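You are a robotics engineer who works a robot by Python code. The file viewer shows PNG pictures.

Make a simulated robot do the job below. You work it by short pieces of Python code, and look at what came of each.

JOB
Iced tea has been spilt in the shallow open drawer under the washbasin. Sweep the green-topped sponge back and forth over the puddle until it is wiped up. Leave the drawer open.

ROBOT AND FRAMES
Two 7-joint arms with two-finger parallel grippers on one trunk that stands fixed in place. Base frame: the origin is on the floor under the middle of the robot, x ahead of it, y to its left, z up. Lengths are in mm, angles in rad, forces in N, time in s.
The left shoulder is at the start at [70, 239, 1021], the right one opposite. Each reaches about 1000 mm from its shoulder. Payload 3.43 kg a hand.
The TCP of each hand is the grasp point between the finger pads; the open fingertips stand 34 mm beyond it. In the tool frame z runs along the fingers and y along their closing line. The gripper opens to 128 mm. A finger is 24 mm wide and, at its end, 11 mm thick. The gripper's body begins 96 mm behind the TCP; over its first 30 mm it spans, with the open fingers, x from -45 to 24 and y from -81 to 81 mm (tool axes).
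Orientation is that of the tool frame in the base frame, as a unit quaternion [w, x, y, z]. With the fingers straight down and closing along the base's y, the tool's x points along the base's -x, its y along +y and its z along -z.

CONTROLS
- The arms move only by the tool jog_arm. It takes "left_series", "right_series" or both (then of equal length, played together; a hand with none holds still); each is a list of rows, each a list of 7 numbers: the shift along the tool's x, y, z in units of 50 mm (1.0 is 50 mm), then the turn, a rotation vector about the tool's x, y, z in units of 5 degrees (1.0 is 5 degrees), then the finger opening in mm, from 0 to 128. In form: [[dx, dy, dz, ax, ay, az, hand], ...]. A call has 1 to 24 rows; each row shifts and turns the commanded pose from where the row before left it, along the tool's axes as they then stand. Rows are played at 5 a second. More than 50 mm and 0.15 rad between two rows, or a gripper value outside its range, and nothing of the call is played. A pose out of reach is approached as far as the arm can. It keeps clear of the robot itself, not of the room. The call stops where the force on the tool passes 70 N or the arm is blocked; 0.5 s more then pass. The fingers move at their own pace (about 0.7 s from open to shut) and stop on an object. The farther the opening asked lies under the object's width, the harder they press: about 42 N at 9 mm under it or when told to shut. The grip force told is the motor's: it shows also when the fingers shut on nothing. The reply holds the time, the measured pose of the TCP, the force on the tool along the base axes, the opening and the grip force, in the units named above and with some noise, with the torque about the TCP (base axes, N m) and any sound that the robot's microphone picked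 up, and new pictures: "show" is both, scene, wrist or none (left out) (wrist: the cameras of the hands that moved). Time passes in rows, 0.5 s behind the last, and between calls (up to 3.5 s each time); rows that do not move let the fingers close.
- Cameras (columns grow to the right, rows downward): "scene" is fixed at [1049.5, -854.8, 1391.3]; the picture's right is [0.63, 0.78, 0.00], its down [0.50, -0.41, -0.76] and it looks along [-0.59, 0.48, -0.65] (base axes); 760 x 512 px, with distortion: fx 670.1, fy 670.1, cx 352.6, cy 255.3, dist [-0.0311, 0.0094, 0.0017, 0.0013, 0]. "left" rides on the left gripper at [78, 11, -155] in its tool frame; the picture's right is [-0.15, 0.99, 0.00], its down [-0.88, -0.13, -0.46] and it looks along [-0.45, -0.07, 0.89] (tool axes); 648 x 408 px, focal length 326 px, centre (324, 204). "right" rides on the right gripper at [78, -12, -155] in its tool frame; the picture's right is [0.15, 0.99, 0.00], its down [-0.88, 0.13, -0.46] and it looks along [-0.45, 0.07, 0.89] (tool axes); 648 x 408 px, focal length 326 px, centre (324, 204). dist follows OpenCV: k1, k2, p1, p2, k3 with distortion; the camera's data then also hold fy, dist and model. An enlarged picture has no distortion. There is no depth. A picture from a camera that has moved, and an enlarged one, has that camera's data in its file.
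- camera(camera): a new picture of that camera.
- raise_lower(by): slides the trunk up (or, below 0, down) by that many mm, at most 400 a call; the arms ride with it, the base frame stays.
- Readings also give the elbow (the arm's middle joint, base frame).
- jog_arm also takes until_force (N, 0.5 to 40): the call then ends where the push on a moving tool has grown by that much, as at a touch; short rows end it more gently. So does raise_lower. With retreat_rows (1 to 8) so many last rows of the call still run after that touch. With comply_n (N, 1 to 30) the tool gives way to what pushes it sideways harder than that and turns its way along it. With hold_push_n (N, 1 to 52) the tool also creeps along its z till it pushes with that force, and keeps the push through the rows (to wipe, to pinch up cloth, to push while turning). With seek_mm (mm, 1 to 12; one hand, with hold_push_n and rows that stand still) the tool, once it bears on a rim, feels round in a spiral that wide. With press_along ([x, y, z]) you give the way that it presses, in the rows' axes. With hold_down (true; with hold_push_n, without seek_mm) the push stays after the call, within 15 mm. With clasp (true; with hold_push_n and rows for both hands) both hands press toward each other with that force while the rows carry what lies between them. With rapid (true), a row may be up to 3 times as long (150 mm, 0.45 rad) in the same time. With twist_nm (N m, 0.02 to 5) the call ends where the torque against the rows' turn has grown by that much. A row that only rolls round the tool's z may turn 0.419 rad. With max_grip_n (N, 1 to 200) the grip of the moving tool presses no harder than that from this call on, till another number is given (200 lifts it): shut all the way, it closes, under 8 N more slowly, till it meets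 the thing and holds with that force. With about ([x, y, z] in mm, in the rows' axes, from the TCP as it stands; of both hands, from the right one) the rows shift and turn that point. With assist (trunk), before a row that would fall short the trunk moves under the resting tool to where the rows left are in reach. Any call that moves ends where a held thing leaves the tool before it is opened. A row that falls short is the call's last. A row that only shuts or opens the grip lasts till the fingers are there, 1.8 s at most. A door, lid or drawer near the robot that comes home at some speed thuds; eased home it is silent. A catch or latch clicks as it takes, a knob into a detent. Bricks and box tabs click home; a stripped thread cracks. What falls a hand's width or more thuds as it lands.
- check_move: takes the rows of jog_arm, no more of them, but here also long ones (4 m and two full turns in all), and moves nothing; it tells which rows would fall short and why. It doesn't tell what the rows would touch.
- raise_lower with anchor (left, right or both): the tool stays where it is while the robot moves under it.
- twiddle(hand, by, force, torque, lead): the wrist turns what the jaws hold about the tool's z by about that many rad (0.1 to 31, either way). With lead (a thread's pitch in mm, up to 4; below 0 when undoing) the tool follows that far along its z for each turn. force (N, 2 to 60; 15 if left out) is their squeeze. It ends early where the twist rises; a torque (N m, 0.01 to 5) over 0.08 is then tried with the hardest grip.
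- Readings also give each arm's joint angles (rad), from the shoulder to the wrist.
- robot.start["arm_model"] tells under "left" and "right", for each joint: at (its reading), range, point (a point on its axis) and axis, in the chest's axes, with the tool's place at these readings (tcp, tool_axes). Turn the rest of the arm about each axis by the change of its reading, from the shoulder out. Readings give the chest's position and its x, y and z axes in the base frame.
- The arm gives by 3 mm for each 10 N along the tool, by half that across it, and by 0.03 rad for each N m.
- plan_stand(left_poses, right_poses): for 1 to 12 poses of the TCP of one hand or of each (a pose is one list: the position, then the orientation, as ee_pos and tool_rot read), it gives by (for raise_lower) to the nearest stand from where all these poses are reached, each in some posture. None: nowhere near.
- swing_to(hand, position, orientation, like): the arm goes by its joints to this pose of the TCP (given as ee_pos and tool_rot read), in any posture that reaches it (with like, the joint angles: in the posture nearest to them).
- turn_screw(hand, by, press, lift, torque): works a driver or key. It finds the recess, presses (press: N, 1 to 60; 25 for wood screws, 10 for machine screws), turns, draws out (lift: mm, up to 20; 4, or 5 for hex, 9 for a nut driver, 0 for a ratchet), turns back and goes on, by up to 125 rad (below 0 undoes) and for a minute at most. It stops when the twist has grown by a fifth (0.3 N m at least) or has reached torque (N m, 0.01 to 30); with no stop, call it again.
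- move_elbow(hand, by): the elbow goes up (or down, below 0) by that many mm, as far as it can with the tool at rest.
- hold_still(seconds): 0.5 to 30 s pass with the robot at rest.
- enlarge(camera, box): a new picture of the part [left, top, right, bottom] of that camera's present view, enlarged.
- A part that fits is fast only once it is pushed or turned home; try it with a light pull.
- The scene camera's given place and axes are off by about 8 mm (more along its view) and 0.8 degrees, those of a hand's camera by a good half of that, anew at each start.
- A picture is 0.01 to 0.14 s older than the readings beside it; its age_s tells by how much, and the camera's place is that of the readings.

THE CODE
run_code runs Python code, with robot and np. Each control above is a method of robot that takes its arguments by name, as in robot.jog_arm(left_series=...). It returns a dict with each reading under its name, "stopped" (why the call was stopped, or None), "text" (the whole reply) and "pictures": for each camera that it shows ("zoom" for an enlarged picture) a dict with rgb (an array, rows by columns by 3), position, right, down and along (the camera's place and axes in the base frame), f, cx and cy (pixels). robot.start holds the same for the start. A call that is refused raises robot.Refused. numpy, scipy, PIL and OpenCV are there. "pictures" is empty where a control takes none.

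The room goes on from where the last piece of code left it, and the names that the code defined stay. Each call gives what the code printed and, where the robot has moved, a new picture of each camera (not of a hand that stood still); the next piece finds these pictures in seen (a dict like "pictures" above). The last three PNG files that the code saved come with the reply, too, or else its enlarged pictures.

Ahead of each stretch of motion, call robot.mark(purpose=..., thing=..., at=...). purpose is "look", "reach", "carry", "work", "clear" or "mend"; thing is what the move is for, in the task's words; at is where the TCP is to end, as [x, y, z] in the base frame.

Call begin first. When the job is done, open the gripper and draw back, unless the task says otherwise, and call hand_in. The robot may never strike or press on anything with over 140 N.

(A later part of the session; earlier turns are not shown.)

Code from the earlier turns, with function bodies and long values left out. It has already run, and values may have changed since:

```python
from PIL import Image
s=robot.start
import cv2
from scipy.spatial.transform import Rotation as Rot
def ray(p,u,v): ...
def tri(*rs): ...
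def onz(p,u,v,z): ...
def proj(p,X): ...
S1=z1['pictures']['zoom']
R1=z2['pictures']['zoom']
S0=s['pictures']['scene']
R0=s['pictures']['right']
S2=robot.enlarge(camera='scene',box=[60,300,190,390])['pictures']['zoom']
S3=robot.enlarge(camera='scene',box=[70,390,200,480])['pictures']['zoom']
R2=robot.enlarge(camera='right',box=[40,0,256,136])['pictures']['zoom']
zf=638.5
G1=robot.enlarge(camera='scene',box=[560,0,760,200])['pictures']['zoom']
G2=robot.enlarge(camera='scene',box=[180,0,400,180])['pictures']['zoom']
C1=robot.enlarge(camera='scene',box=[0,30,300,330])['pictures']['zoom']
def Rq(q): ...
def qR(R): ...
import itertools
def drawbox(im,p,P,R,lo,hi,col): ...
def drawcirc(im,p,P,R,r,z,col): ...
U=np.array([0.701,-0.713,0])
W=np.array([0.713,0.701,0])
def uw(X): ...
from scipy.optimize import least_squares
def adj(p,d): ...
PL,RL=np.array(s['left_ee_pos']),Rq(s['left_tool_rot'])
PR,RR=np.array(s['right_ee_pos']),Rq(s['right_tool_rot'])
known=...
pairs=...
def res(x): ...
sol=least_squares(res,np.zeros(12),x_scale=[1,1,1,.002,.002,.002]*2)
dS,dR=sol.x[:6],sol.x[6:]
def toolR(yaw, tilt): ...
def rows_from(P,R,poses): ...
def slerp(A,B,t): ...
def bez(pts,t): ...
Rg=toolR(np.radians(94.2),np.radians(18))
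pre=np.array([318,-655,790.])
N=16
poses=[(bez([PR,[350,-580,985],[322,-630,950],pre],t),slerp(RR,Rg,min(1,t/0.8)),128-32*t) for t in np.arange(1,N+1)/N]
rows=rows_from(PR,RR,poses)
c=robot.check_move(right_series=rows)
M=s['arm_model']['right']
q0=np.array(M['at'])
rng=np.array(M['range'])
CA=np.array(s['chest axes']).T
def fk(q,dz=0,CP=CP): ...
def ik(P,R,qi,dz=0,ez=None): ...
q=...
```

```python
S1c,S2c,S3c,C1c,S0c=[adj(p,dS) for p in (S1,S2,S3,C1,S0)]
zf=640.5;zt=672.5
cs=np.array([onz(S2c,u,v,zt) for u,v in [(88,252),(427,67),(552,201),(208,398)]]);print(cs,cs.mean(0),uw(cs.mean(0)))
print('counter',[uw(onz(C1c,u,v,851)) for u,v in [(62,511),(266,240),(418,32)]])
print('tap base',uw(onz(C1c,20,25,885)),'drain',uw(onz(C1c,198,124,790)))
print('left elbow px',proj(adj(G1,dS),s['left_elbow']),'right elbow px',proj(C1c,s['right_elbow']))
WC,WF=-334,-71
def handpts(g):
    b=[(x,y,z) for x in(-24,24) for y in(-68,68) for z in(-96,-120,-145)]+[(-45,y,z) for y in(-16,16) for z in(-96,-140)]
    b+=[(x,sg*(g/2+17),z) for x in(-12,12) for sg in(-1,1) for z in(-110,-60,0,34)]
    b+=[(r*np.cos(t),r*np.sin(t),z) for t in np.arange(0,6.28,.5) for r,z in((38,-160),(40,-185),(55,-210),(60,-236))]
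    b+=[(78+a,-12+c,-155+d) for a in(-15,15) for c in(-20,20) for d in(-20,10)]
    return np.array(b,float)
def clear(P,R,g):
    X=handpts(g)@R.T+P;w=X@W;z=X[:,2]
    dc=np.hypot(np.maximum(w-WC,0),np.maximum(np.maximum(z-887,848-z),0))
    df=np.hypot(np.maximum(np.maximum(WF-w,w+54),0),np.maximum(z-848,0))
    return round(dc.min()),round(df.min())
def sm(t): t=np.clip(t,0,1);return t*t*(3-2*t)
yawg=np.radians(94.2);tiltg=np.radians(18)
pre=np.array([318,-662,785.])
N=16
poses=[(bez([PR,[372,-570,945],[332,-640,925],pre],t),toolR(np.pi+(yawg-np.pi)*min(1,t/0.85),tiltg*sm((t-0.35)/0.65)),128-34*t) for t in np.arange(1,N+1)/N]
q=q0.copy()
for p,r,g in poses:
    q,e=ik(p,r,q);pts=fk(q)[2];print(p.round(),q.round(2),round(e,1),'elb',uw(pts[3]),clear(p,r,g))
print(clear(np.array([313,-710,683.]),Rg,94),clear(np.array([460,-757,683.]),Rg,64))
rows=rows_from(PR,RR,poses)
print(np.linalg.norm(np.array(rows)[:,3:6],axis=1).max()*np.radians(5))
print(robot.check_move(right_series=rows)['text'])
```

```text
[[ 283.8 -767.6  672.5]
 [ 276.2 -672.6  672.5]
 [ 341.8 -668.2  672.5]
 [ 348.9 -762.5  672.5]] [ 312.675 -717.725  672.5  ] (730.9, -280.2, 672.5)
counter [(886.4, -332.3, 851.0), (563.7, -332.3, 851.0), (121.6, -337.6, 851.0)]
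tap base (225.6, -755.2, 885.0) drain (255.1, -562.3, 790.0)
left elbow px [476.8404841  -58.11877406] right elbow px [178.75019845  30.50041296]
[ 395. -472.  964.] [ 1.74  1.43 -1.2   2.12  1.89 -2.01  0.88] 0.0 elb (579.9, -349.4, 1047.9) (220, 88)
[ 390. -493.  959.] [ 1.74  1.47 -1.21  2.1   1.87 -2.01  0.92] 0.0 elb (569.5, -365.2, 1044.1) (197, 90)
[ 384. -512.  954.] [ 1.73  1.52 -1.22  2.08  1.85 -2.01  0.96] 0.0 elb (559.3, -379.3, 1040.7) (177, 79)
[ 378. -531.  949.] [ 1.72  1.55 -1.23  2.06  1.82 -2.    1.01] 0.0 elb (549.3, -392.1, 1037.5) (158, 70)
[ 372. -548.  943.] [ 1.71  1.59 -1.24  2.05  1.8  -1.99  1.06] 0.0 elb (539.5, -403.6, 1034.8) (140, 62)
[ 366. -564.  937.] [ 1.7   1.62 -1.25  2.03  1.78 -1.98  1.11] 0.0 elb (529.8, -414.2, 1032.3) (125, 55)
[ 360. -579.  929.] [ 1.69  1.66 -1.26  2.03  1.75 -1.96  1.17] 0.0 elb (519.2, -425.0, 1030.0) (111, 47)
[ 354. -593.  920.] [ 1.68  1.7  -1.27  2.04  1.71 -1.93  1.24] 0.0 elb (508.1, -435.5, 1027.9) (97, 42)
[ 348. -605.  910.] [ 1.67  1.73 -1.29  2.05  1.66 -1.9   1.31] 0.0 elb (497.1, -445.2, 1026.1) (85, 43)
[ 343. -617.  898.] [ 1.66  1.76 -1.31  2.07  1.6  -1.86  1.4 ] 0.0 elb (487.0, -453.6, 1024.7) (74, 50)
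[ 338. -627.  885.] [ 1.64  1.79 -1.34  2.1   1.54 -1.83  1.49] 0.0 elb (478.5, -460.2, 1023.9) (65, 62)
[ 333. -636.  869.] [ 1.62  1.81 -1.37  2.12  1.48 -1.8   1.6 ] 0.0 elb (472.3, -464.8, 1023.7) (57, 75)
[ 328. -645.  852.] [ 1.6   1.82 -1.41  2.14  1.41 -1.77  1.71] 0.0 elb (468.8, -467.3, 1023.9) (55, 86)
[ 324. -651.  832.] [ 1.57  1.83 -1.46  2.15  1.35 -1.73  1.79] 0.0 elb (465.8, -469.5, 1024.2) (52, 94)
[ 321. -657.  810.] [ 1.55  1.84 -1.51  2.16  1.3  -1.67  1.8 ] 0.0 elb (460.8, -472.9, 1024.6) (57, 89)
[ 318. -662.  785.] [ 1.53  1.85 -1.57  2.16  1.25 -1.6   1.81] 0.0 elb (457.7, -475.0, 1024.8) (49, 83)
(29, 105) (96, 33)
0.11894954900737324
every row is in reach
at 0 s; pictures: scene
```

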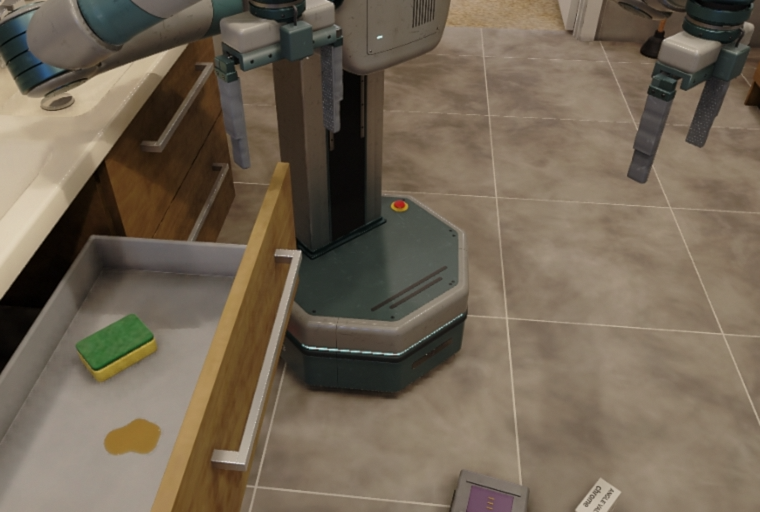

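```python
pre=np.array([311,-667,785.])
poses=[(bez([PR,[372,-570,945],[326,-640,925],pre],t),toolR(np.pi+(yawg-np.pi)*min(1,t/0.85),tiltg*sm((t-0.35)/0.65)),128-36*t) for t in np.arange(1,N+1)/N]
print([clear(*p) for p in poses])
rows=rows_from(PR,RR,poses)
ck=robot.check_move(right_series=rows)['text'];print(ck)
if 'every row' in ck:
    robot.mark(purpose='reach',thing='green-topped sponge',at=[312,-711,683])
    r=robot.jog_arm(right_series=rows);print(r['text'])
    Pc,Rc=poses[-1][0],poses[-1][1]
```

```text
[(220, 88), (197, 90), (176, 79), (157, 70), (140, 62), (124, 55), (109, 48), (95, 44), (82, 46), (71, 54), (61, 67), (53, 81), (50, 93), (46, 101), (50, 95), (41, 91)]
every row is in reach
time_s: 4.5
left_ee_pos: [706.8, -55.9, 938.2]
left_tool_rot: [0.0, 0.0, 1.0, 0.002]
left_wrist_force: [-0.3, 0.1, -0.4]
left_wrist_torque: [0.01, 0.03, 0.02]
left_gripper_width: 127.8
left_grasp_force: 0.1
left_joint angles: [1.585, -0.087, -1.007, 0.918, 1.216, -2.018, 0.929]
left_elbow: [492.2, 175.0, 1043.1]
right_ee_pos: [308.9, -666.4, 785.6]
right_tool_rot: [0.113, 0.672, 0.724, -0.105]
right_wrist_force: [0.4, -0.8, 1.1]
right_wrist_torque: [0.05, 0.02, -0.02]
right_gripper_width: 93.8
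right_grasp_force: 0.1
right_joint angles: [1.492, 1.885, -1.529, 2.176, 1.265, -1.597, 1.792]
right_elbow: [-31.9, -661.4, 1027.9]
right joints allow a turn about the tool's z of: [1.222, -4.712]
trunk travel left (down, up): [-501.0, 439.0]
chest position: [3.6, -2.6, 1016.1]
chest axes: [[1.0, 0.0, -0.0031], [0.0, 1.0, 0.0025], [0.0031, -0.0025, 1.0]]
at 4 s; pictures: scene, right
```

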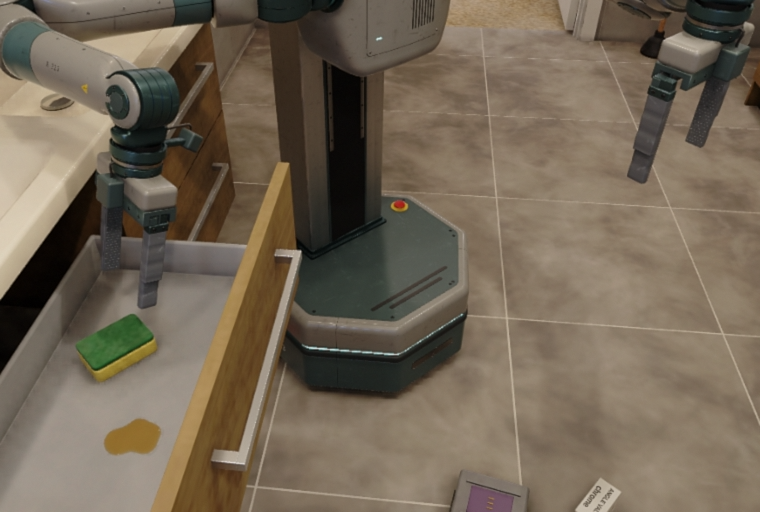

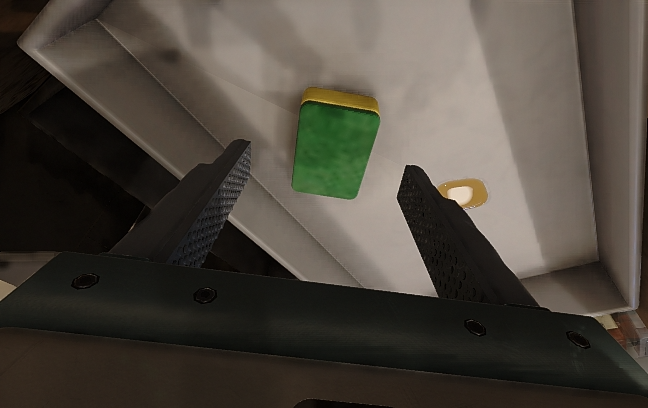

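```python
H1=seen['right']
H2=robot.enlarge(camera='right',box=[240,70,456,206])['pictures']['zoom']
H3=robot.enlarge(camera='right',box=[400,150,560,250])['pictures']['zoom']
G3=robot.enlarge(camera='scene',box=[0,0,330,330])['pictures']['zoom']
```

```text
at 4 s; pictures: 019_zoom.png, 020_zoom.png, 021_zoom.png
```

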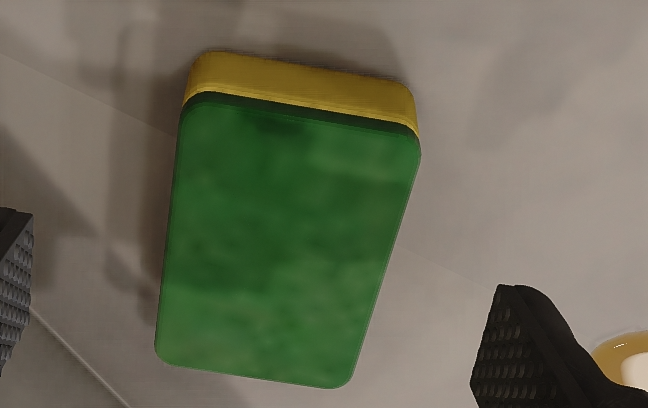

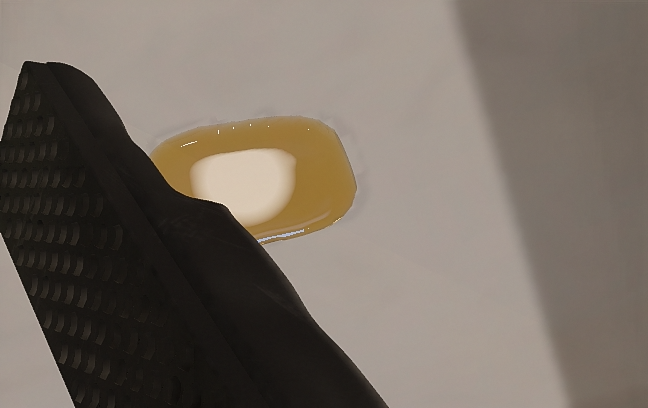

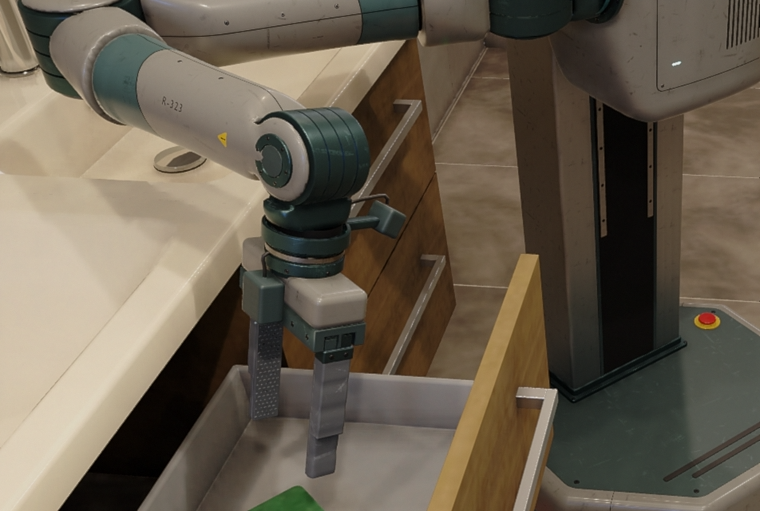

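```python
hs=[(153,363),(181,97),(425,139),(347,391)]
ss=[(88,252),(427,67),(552,201),(208,398)]
T=[tri(ray(H2,*a),ray(S2c,*b)) for a,b in zip(hs,ss)];print(T)
print('with R2',tri(ray(H2,425,139),ray(R2,340,83)),tri(ray(H2,347,391),ray(R2,97,61)))
c2=np.array([onz(H2,*a,672.5) for a in hs]);print(c2,c2.mean(0))
print('floor corner',tri(ray(H1,97,21),ray(S1c,297,70)),'wall top',tri(ray(H1,19,42),ray(S1c,274,10)))
print('sponge bottom',tri(ray(H2,412,85),ray(S2c,571,283)))
print('far corners',uw(onz(H1,599,261,zf)),uw(onz(H1,572,0,zf)))
P1,R1_=np.array(r['right_ee_pos']),Rq(r['right_tool_rot'])
for sg in(-1,1): print('tips in hand cam',[proj(H2,P1+R1_@[x,sg*46.9,34]).round() for x in(-12,12)],'scene',[proj(adj(G3,dS),P1+R1_@[x,sg*46.9+(11 if sg>0 else 0),34]).round() for x in(-12,12)])
print(Rot.from_matrix(Rc.T@R1_).as_rotvec(),P1-Pc)
q=np.array(r['right_joint angles']);CP1=np.array(r['chest position']);print(fk(q,CP=CP1)[0])
qg,e=ik(np.array([312,-711,683.]),Rg,q,dz=-4.5);pts=fk(qg,-4.5)[2];print(qg,[uw(p) for p in pts[3:]])
```

```text
[(array([ 292. , -766.9,  677.4]), [2.5, 2.5]), (array([ 285.7, -672.3,  678.7]), [2.9, 2.9]), (array([ 350.1, -668.2,  679.1]), [2.3, 2.3]), (array([ 356.4, -762. ,  678.1]), [2.0, 2.0])]
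with R2 (array([ 340.1, -645.2,  720. ]), [0.4, 0.4]) (array([ 348.8, -741.4,  700.9]), [3.0, 3.0])
[[ 293.5 -768.7  672.5]
 [ 287.2 -672.9  672.5]
 [ 352.8 -669.5  672.5]
 [ 358.9 -764.8  672.5]] [ 323.1   -718.975  672.5  ]
floor corner (array([ 124.2, -660.2,  646.2]), [2.7, 2.7]) wall top (array([ 107.7, -659.3,  705.7]), [3.7, 3.7])
sponge bottom (array([ 349.2, -669.2,  648. ]), [2.3, 2.3])
far corners (1081.9, -69.2, 640.5) (728.0, -71.8, 640.5)
tips in hand cam [array([ 19., 346.]), array([ 23., 237.])] scene [array([253., 420.]), array([278., 415.])]
tips in hand cam [array([452., 404.]), array([480., 301.])] scene [array([310., 479.]), array([335., 472.])]
[-0.00018814  0.00434676 -0.00113091] [-2.1  0.6  0.6]
[ 306.05677483 -664.50737912  787.62717264]
[ 1.40267908  1.83221755 -1.76420922  1.99129305  1.13455279 -1.2767115
  1.77449328] [(464.2, -470.5, 1023.6), (547.8, -406.3, 984.1), (670.0, -228.8, 907.4), (683.0, -239.8, 855.1)]
at 4 s; pictures: none, as the robot has not moved
```

```python
def adjh(p,d,Rt): return adj(p,np.r_[Rt@d[:3],Rt@d[3:6]])
def cam(c,x):
    p,Rt=c
    return adj(p,x[:6]) if Rt is None else adjh(p,x[6:12],Rt)
def perr(p,X,uv):
    o,d=ray(p,*uv);v=X-o;v=v/np.linalg.norm(v);e=v-d
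    return np.array([e@p['right'],e@p['down']])
known=[((G1,None),PL+RL@[0,-75,34],(427,461),.003),((G1,None),PL+RL@[0,64,34],(576,370),.003),((G2,None),PR+RR@[0,-75,34],(238,469),.003),((G2,None),PR+RR@[0,64,34],(491,370),.003),
 ((G3,None),P1+R1_@[0,-46.9,34],(263,419),.002),((G3,None),P1+R1_@[0,57.9,34],(322,477),.002),
 ((H2,R1_),P1+R1_@[12,-46.9,34],(34,213),.006),((H2,R1_),P1+R1_@[12,46.9,34],(499,283),.006),
 ((R0,RR),PR+RR@[12,-64,34],(222,136),.008),((R0,RR),PR+RR@[12,64,34],(433,168.5),.008)]
obs=[[((S2,None),ss[0]),((H2,R1_),hs[0])],[((S2,None),ss[1]),((H2,R1_),hs[1])],
 [((S2,None),ss[2]),((H2,R1_),hs[2]),((R2,RR),(340,83))],[((S2,None),ss[3]),((H2,R1_),hs[3]),((R2,RR),(97,61))],
 [((S2,None),(571,283)),((H2,R1_),(412,85)),((R2,RR),(369,85))],
 [((S1,None),(297,70)),((H1,R1_),(97,21))],
 [((S0,None),(278,163)),((R0,RR),(389,27))],[((S0,None),(289,163)),((R0,RR),(400.5,47))],[((S1,None),(653,39)),((R1,RR),(608,303))],[((S1,None),(352,374)),((R1,RR),(205,217))]]
X0=np.array([tri(*[ray(c[0],*uv) for c,uv in o])[0] for o in obs])
def res2(x):
    r_=list(x[:3]/6)+list(x[3:6]/0.010)+list(x[6:9]/3)+list(x[9:12]/0.006)
    for c,X,uv,sg in known: r_+=list(perr(cam(c,x),X,uv)/sg)
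    for o,X in zip(obs,x[12:].reshape(-1,3)):
        for c,uv in o: r_+=list(perr(cam(c,x),X,uv)/(0.001 if c[1] is None else 0.003))
    return np.array(r_)
so=least_squares(res2,np.r_[np.zeros(12),X0.ravel()],x_scale='jac');xb=so.x
print(xb[:12].round(4),so.fun.round(1));XX=xb[12:].reshape(-1,3)
for X in XX: print(X.round(1),uw(X))
dS=xb[:6];dH=xb[6:12]
C=XX[:4].mean(0);d=(XX[1]+XX[2]-XX[0]-XX[3])/2;print('centre',C,uw(C),'yaw',np.degrees(np.arctan2(d[1],d[0])),np.linalg.norm(d),np.linalg.norm(XX[2]+XX[3]-XX[0]-XX[1])/2)
print('counter',[uw(onz(adj(C1,dS),u,v,XX[6][2]+3)) for u,v in [(62,511),(266,240),(418,32)]])
```

```text
[-8.4373e+00  1.7051e+00 -5.6006e+00 -6.5000e-03  5.5000e-03  5.6000e-03
 -4.0867e+00 -1.4020e+00 -6.7480e-01  6.1000e-03 -2.6000e-03 -4.4000e-03] [-1.4  0.3 -0.9 -0.6  0.5  0.6 -1.4 -0.5 -0.2  1.  -0.4 -0.7 -0.4 -0.
 -0.4 -0.1  0.4  0.5  0.   0.2  1.1 -0.   0.3 -0.2  0.4  0.2 -0.5 -0.1
  0.5  0.9 -0.6  0.4  0.1  0.1 -0.1  0.1  0.3  0.1 -0.2  0.2 -0.1 -0.1
 -0.  -0.5 -0.9  0.4 -0.3 -0.1  0.1 -0.2  0.   0.1 -0.3  0.   0.3 -0.2
 -0.2 -0.3 -0.1 -0.1  0.1 -0.1 -0.1  0.   0.   0.  -0.2  0.   0.1  0.1
 -0.1  0.   0.1  0.  -0.1 -0.   0.2  0.1]
[ 291.1 -767.9  680.8] (751.6, -330.8, 680.8)
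[ 284.7 -673.9  681.6] (680.1, -269.4, 681.6)
[ 348.4 -669.9  681. ] (721.9, -221.1, 681.0)
[ 354.9 -763.3  680.7] (793.0, -282.0, 680.7)
[ 347.7 -671.1  650. ] (722.2, -222.5, 650.0)
[ 125.9 -661.8  652.2] (560.1, -374.2, 652.2)
[ 312.8 -417.5  851.5] (517.0, -69.6, 851.5)
[ 324.5 -405.9  852.4] (516.8, -53.2, 852.4)
[ 437.3 -468.5  789.4] (640.6, -16.6, 789.4)
[ 464.9 -763.2  649. ] (870.1, -203.5, 649.0)
centre [ 319.79269006 -718.74358355  681.03875612] (736.6, -275.8, 681.0) yaw 93.92648903205706 93.92326483335746 63.91542020668111
counter [(888.0, -330.2, 854.5), (566.7, -329.8, 854.5), (125.7, -334.6, 854.5)]
at 4 s; pictures: none, as the robot has not moved
```

```python
WC,WF=-330,-70;zf=649.5
Rg=toolR(np.radians(93.9),tiltg);Pg=np.array([319.3,-711,693.])
def cur(r): return np.array(r['right_ee_pos']),Rq(r['right_tool_rot'])
ts=[.15,.36,.57,.76,.91,1]
poses=[(bez([P1,[319,-692,742],Pg],t),Rg,92) for t in ts]
print([clear(*p) for p in poses])
rows=rows_from(P1,R1_,poses)
ck=robot.check_move(right_series=rows)['text'];print(ck)
if 'every row' in ck:
    robot.mark(purpose='reach',thing='green-topped sponge',at=Pg.tolist())
    r=robot.jog_arm(right_series=rows);print(r['text'])
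```

```text
[(33, 94), (28, 93), (27, 94), (25, 96), (24, 100), (24, 102)]
every row is in reach
time_s: 6.1
left_ee_pos: [706.8, -56.0, 938.3]
left_tool_rot: [0.0, 0.0, 1.0, 0.002]
left_wrist_force: [-0.6, -0.3, 0.2]
left_wrist_torque: [0.0, -0.02, -0.03]
left_gripper_width: 127.8
left_grasp_force: 0.1
left_joint angles: [1.581, -0.086, -1.007, 0.923, 1.215, -2.016, 0.93]
left_elbow: [493.6, 176.0, 1041.8]
right_ee_pos: [318.3, -710.8, 693.0]
right_tool_rot: [0.115, 0.675, 0.721, -0.109]
right_wrist_force: [0.2, 0.6, 0.1]
right_wrist_torque: [0.05, -0.02, -0.01]
right_gripper_width: 93.8
right_grasp_force: 0.1
right_joint angles: [1.438, 1.829, -1.761, 2.002, 1.138, -1.321, 1.78]
right_elbow: [-9.4, -663.8, 1024.3]
right joints allow a turn about the tool's z of: [1.222, -4.712]
trunk travel left (down, up): [-501.0, 439.0]
chest position: [2.8, -2.8, 1017.9]
chest axes: [[1.0, 0.0, -0.0032], [0.0, 1.0, 0.0027], [0.0032, -0.0027, 1.0]]
at 6 s; pictures: scene, right
```

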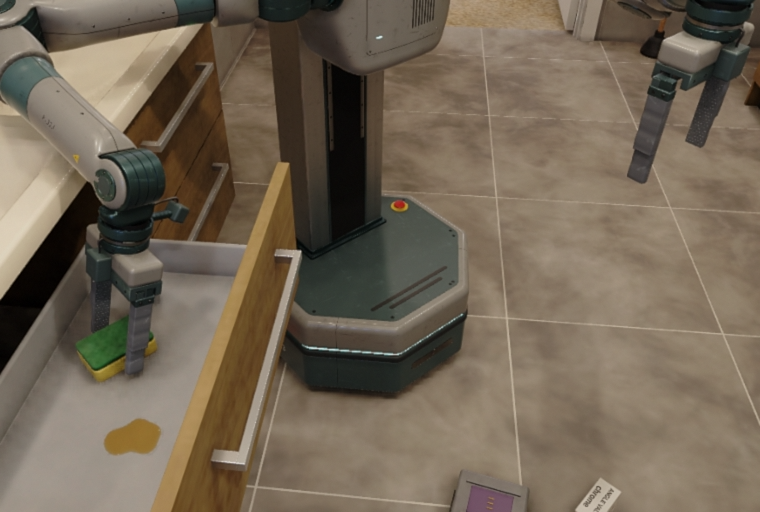

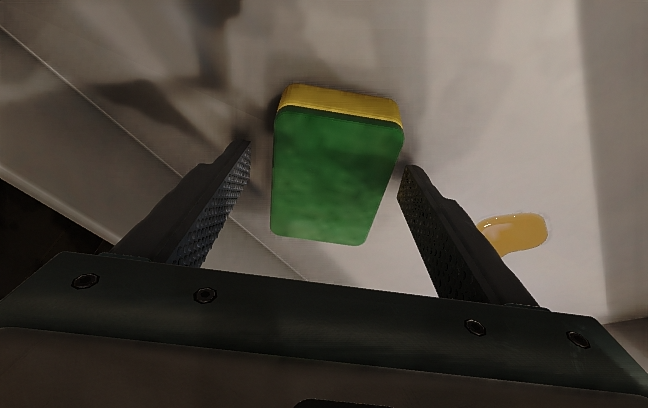

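```python
P2,R2_=cur(r)
H4=robot.enlarge(camera='right',box=[190,70,490,259])['pictures']['zoom']
G4=robot.enlarge(camera='scene',box=[50,290,200,391])['pictures']['zoom']
H4c=adjh(H4,dH,R2_)
print([proj(H4c,X).round() for X in XX[:5]])
```

```text
[array([173., 354.]), array([182.,  81.]), array([471., 125.]), array([376., 379.]), array([451.,  62.])]
at 6 s; pictures: 025_zoom.png, 026_zoom.png
```

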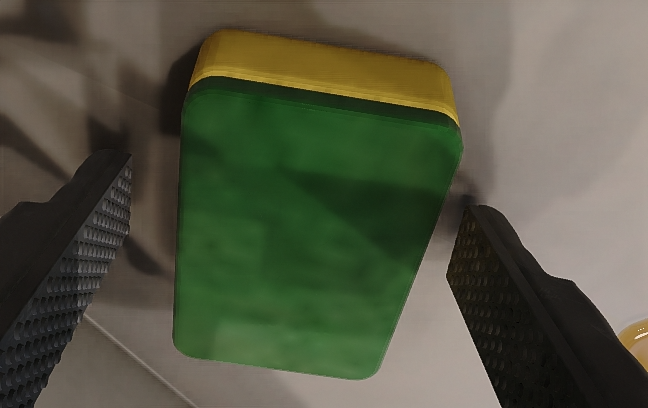

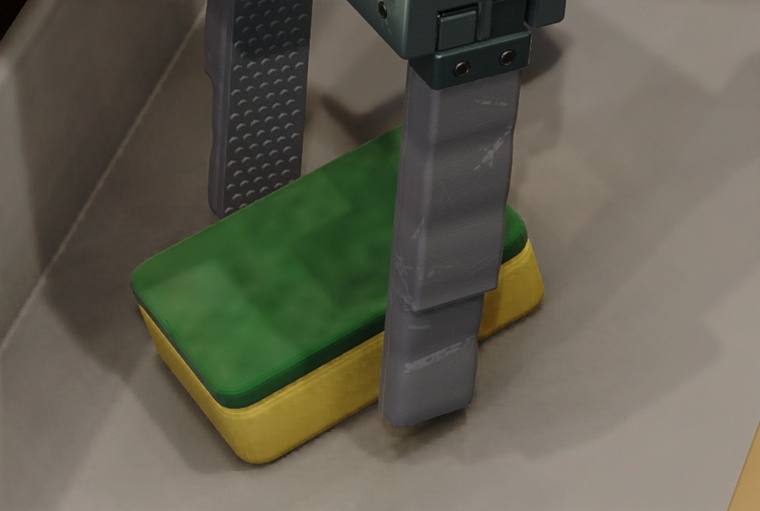

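```python
robot.mark(purpose='reach',thing='green-topped sponge',at=[319.8,-710.8,693])
r=robot.jog_arm(right_series=[[0,0.03,0,0,0,0,70],[0,0,0,0,0,0,0]],max_grip_n=22);print(r['text'])
G5=robot.enlarge(camera='scene',box=[50,290,200,391])['pictures']['zoom']
pud=np.array([onz(adj(S3,dS),u,v,zf) for u,v in [(205,300),(225,350),(270,370),(440,362),(495,325),(528,240),(505,195),(410,161),(280,218),(225,250)]])
print([uw(p) for p in pud])
```

```text
time_s: 9.7
left_ee_pos: [706.8, -55.9, 938.2]
left_tool_rot: [0.0, 0.0, 1.0, 0.002]
left_wrist_force: [1.3, -0.1, 0.0]
left_wrist_torque: [-0.03, 0.02, -0.01]
left_gripper_width: 127.8
left_grasp_force: 0.0
left_joint angles: [1.581, -0.086, -1.007, 0.922, 1.215, -2.016, 0.93]
left_elbow: [492.2, 175.4, 1043.1]
right_ee_pos: [320.0, -709.5, 694.9]
right_tool_rot: [0.115, 0.675, 0.721, -0.11]
right_wrist_force: [0.3, 0.0, 2.5]
right_wrist_torque: [0.02, -0.01, -0.01]
right_gripper_width: 31.4
right_grasp_force: 14.0
right_joint angles: [1.435, 1.827, -1.754, 2.0, 1.138, -1.323, 1.78]
right_elbow: [-7.8, -661.3, 1025.0]
right joints allow a turn about the tool's z of: [1.222, -4.712]
trunk travel left (down, up): [-501.0, 439.0]
chest position: [2.8, -2.6, 1017.9]
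chest axes: [[1.0, 0.0, -0.0032], [0.0, 1.0, 0.0025], [0.0032, -0.0025, 1.0]]
[(883.0, -239.3, 649.5), (895.0, -229.5, 649.5), (898.9, -217.3, 649.5), (892.6, -179.9, 649.5), (881.8, -170.9, 649.5), (859.0, -171.2, 649.5), (847.6, -180.7, 649.5), (840.8, -206.3, 649.5), (859.7, -230.8, 649.5), (869.6, -240.1, 649.5)]
at 10 s; pictures: scene, right, 028_zoom.png
```

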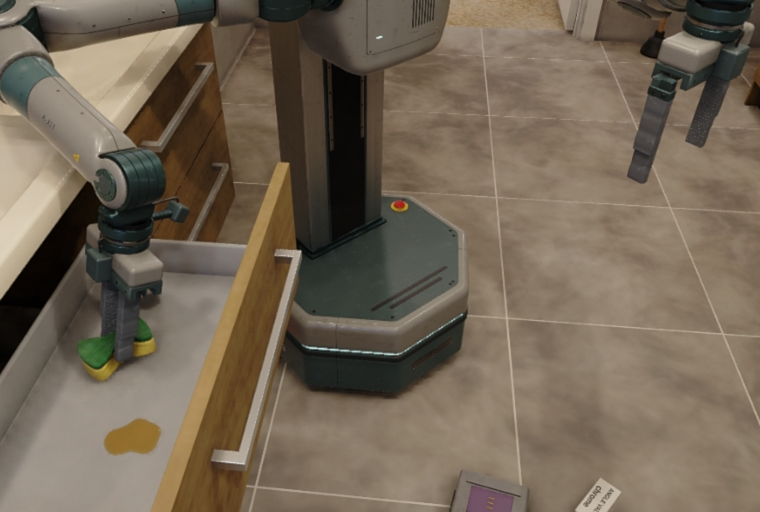

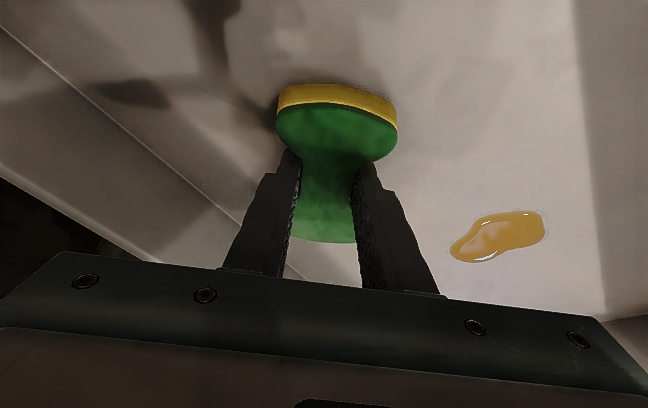

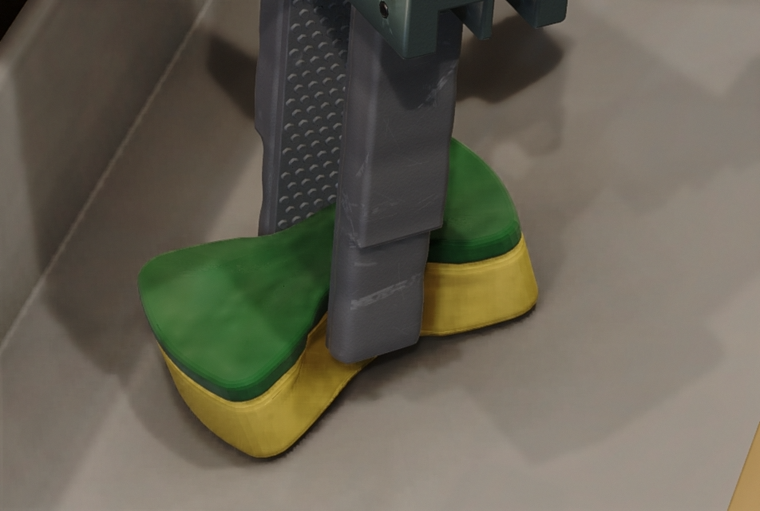

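```python
z=robot.enlarge(camera='scene',box=[60,130,300,300]);G6=z['pictures']['zoom'];print(z['text'])
P3,R3=cur(r)
im=G6['rgb'].copy();G6c=adj(G6,dS)
drawbox(im,G6c,P3,R3,(63,-32,-175),(93,8,-145),(255,0,255));drawbox(im,G6c,P3,R3,(-24,-68,-145),(24,68,-96),(0,255,0))
Image.fromarray(im).save('a.png')
off=P3-C;off[2]=0;print(off)
def at(u,w,z): return U*u+W*w+off+np.array([0,0,z])
for w in(-217,-205,-195): print(w,clear(at(870,w,693),Rg,40))
test=[(at(790,-210,705),Rg,38),(at(945,-217,692),Rg,38),(at(945,-195,692),Rg,38),(at(795,-195,692),Rg,38)]
print(robot.check_move(right_series=rows_from(P3,R3,test))['text'])
```

```text
2.98 times; it has an f, cx and cy of its own
[0.20730994 9.24358355 0.        ]
-217 (83, 41)
-205 (95, 29)
-195 (105, 19)
every row is in reach
at 10 s; pictures: scene, a.png
```

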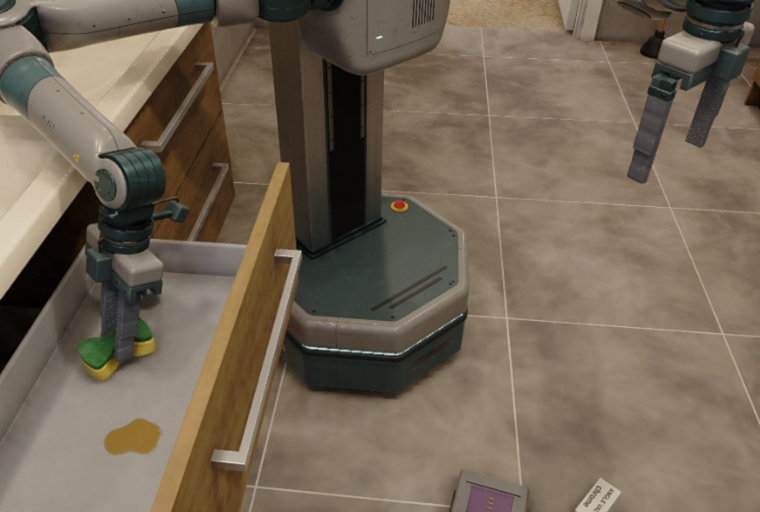

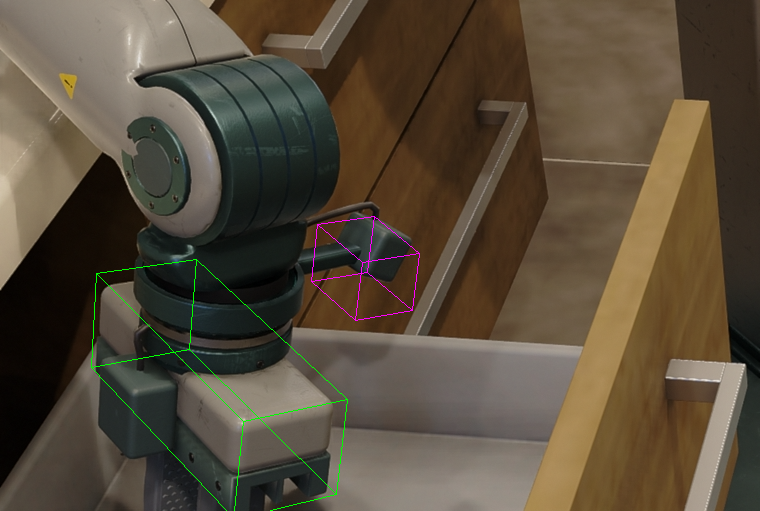

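```python
A=at(788,-208,694)
poses=[(bez([P3,P3+[4,2,20],A+[-4,-2,20],A],t),Rg,35) for t in (.15,.32,.5,.68,.85,1)]
robot.mark(purpose='carry',thing='green-topped sponge',at=A.round(1).tolist())
r=robot.jog_arm(right_series=rows_from(P3,R3,poses))
def brief(r): print({k:r[k] for k in r if k.startswith('right_') and k!='right_joint angles' or k in('stopped','time_s') or 'sound' in k})
brief(r)
def sweep(P,R,legs,n=12):
    # legs: end points (u,w) of the sponge's middle; level rows, the press sets the height
    out=[];a=P.copy()
    for u,w in legs:
        b=at(u,w,P[2])
        out+=[(a+(b-a)*(0.6*(1-np.cos(np.pi*k/n))/2+0.4*k/n),R,35) for k in range(1,n+1)];a=b
    return rows_from(P,R,out),a
if r['stopped'] is None and r['right_grasp_force']>5:
    P4,R4=cur(r)
    rows,e=sweep(P4,R4,[(945,-208),(795,-208)])
    robot.mark(purpose='work',thing='iced tea puddle',at=e.round(1).tolist())
    r=robot.jog_arm(right_series=rows,hold_push_n=5,press_along=(R4.T@[0,0,-1.]).tolist());print(r['text'])
    Z=robot.enlarge(camera='scene',box=[30,340,270,502])['pictures']['zoom']
```

```text
{'stopped': None, 'time_s': 11.3, 'right_ee_pos': [405.1, -699.6, 695.7], 'right_tool_rot': [0.115, 0.676, 0.72, -0.106], 'right_wrist_force': [-1.7, -0.7, 2.1], 'right_wrist_torque': [0.01, 0.07, -0.01], 'right_gripper_width': 37.3, 'right_grasp_force': 9.3, 'right_elbow': [73.5, -668.8, 1013.8]}
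time_s: 16.9
left_ee_pos: [706.7, -55.8, 938.4]
left_tool_rot: [0.0, 0.0, 1.0, 0.002]
left_wrist_force: [-0.1, 0.4, 0.1]
left_wrist_torque: [0.01, 0.02, -0.01]
left_gripper_width: 127.8
left_grasp_force: 0.1
left_joint angles: [1.581, -0.086, -1.007, 0.923, 1.215, -2.018, 0.93]
left_elbow: [494.0, 175.7, 1044.0]
right_ee_pos: [410.8, -704.3, 691.8]
right_tool_rot: [0.12, 0.673, 0.723, -0.104]
right_wrist_force: [3.5, -2.9, 5.3]
right_wrist_torque: [-0.07, -0.11, -0.03]
right_gripper_width: 37.5
right_grasp_force: 9.6
right_joint angles: [1.33, 1.627, -1.625, 1.843, 1.173, -1.332, 1.812]
right_elbow: [76.8, -667.6, 1016.4]
right joints allow a turn about the tool's z of: [1.047, -4.712]
trunk travel left (down, up): [-501.0, 439.0]
chest position: [3.1, -2.4, 1017.9]
chest axes: [[1.0, 0.0001, -0.0034], [0.0, 1.0, 0.0022], [0.0034, -0.0022, 1.0]]
at 17 s; pictures: scene, right, 035_zoom.png
```

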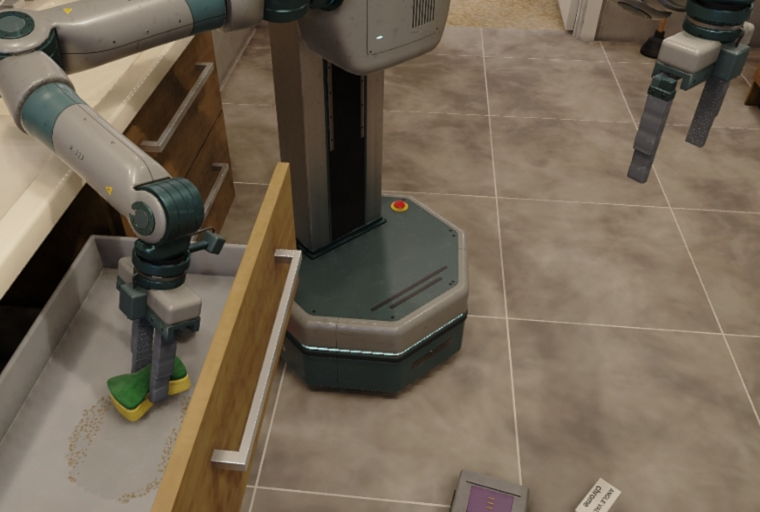

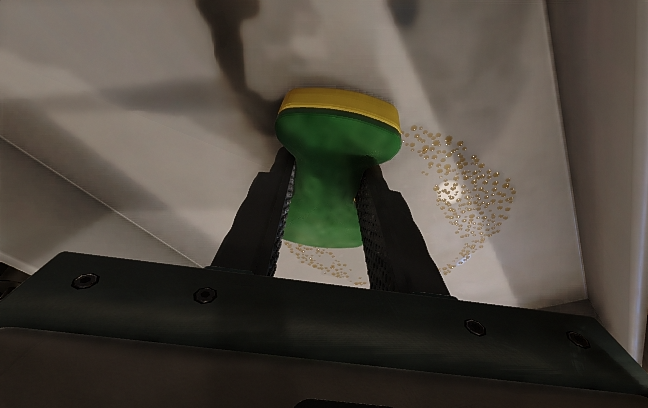

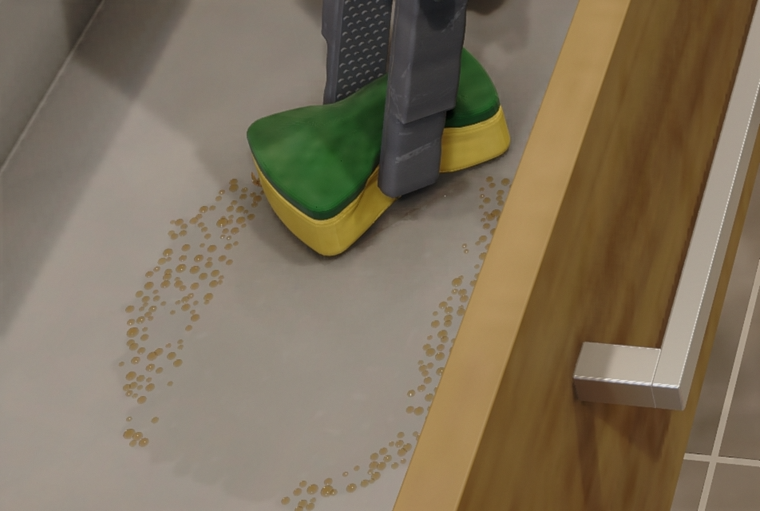

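```python
def topdown(p,z=649.5,u0=660,u1=1100,w0=-380,w1=-60,sc=2.5):
    uu,ww=np.meshgrid(np.arange(u0,u1,1/sc),np.arange(w1,w0,-1/sc))
    X=uu[...,None]*U+ww[...,None]*W+np.array([0,0,z])-p['position']
    a=X@p['along'];mx=(p['cx']+p['f']*(X@p['right'])/a).astype(np.float32);my=(p['cy']+p['f']*(X@p['down'])/a).astype(np.float32)
    im=cv2.remap(p['rgb'],mx,my,cv2.INTER_CUBIC)
    for u in range(700,u1,50):
        x=int((u-u0)*sc);cv2.putText(im,str(u),(x-14,12),0,.4,(0,255,255),1)
        for w in range(-350,w1,50): cv2.drawMarker(im,(x,int((w1-w)*sc)),(0,255,255),cv2.MARKER_CROSS,7,1)
    for w in range(-350,w1,50): cv2.putText(im,str(w),(0,int((w1-w)*sc)+4),0,.4,(0,255,255),1)
    return im
P5,R5=cur(r)
Zh=robot.enlarge(camera='right',box=[270,90,620,310])['pictures']['zoom']
Zs=robot.enlarge(camera='scene',box=[0,340,255,512])['pictures']['zoom']
Image.fromarray(topdown(adjh(Zh,dH,R5))).save('a.png');Image.fromarray(topdown(adj(Zs,dS))).save('b.png');Image.fromarray(Zh['rgb']).save('c.png')
```

```text
at 17 s; pictures: a.png, b.png, c.png
```

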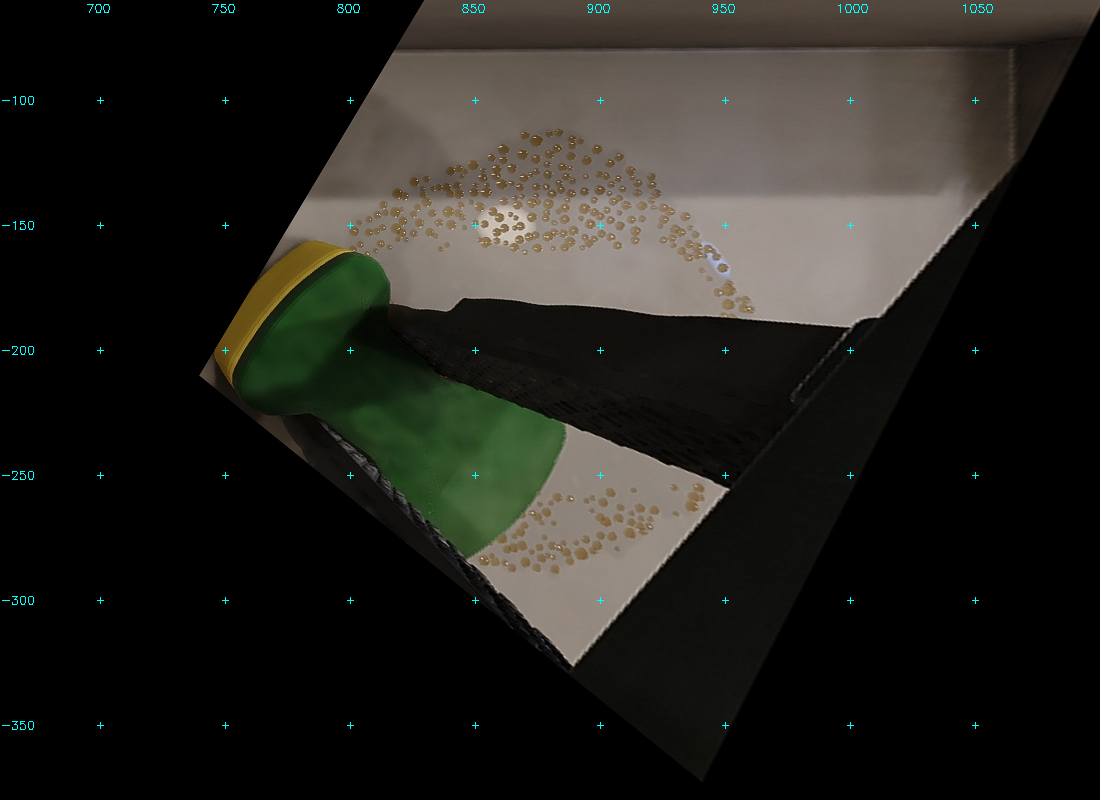

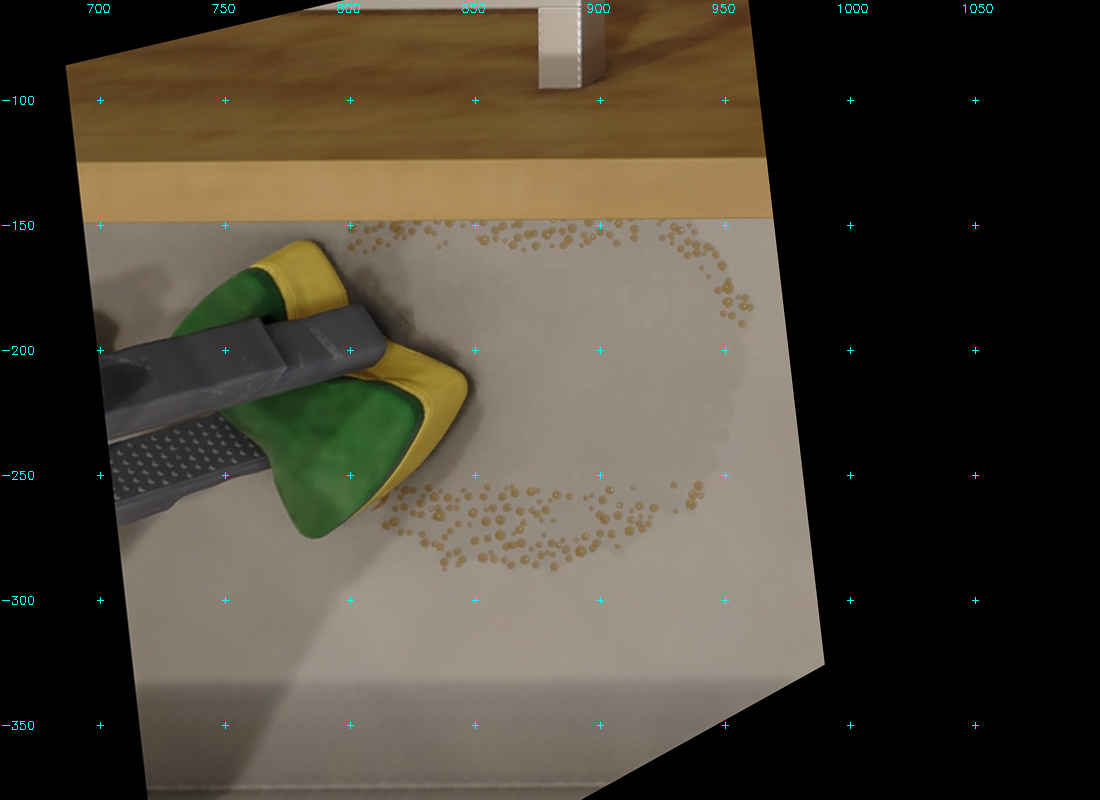

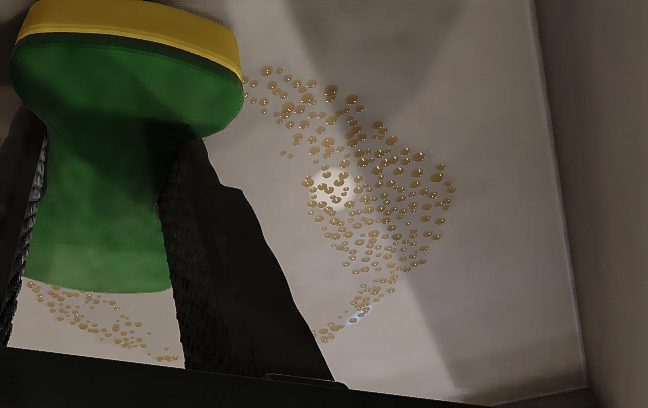

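```python
from scipy.interpolate import PchipInterpolator
Y0=93.9
def pose(u,w,z,yaw,g=35):
    o=Rot.from_euler('z',yaw-Y0,degrees=True).apply(off)
    return (U*u+W*w+o+np.array([0,0,z]),toolR(np.radians(yaw),tiltg),g)
def path(keys,z):
    k=np.array(keys,float);f=PchipInterpolator(k[:,0],k[:,1:])
    return [pose(*f(i)[:2],z,f(i)[2]) for i in range(1,int(k[-1,0])+1)]
u0_,w0_,_=uw(P5-off)
ps=path([(0,u0_,w0_,Y0),(1,792,-218,Y0),(4,803,-255,Y0),(8,868,-261,Y0),(12,933,-256,Y0),(13,940,-253,Y0),(14,933,-252,Y0),(19,858,-254,Y0),(23,794,-246,Y0),(24,786,-243,Y0)],P5[2])
print(np.min([clear(*p) for p in ps],0))
rows=rows_from(P5,Rg,ps)
ck=robot.check_move(right_series=rows)['text'];print(ck)
if 'every row' in ck:
    robot.mark(purpose='work',thing='iced tea puddle',at=ps[-1][0].round(1).tolist())
    r=robot.jog_arm(right_series=rows,hold_push_n=5,press_along=(Rg.T@[0,0,-1.]).tolist());brief(r)
    P6,R6=cur(r);print(uw(P6-off))
    Zh=robot.enlarge(camera='right',box=[270,90,620,310])['pictures']['zoom']
    Zs=robot.enlarge(camera='scene',box=[0,340,255,512])['pictures']['zoom']
    Image.fromarray(topdown(adjh(Zh,dH,R6))).save('a.png');Image.fromarray(topdown(adj(Zs,dS))).save('b.png')
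```

```text
[40 42]
every row is in reach
{'stopped': None, 'time_s': 22.3, 'right_ee_pos': [377.4, -722.3, 691.7], 'right_tool_rot': [0.12, 0.673, 0.722, -0.106], 'right_wrist_force': [1.0, -4.0, 5.4], 'right_wrist_torque': [-0.13, -0.09, 0.03], 'right_gripper_width': 37.5, 'right_grasp_force': 9.5, 'right_elbow': [46.8, -667.6, 1026.0]}
(786.0, -243.9, 691.7)
at 22 s; pictures: scene, right, a.png, b.png
```

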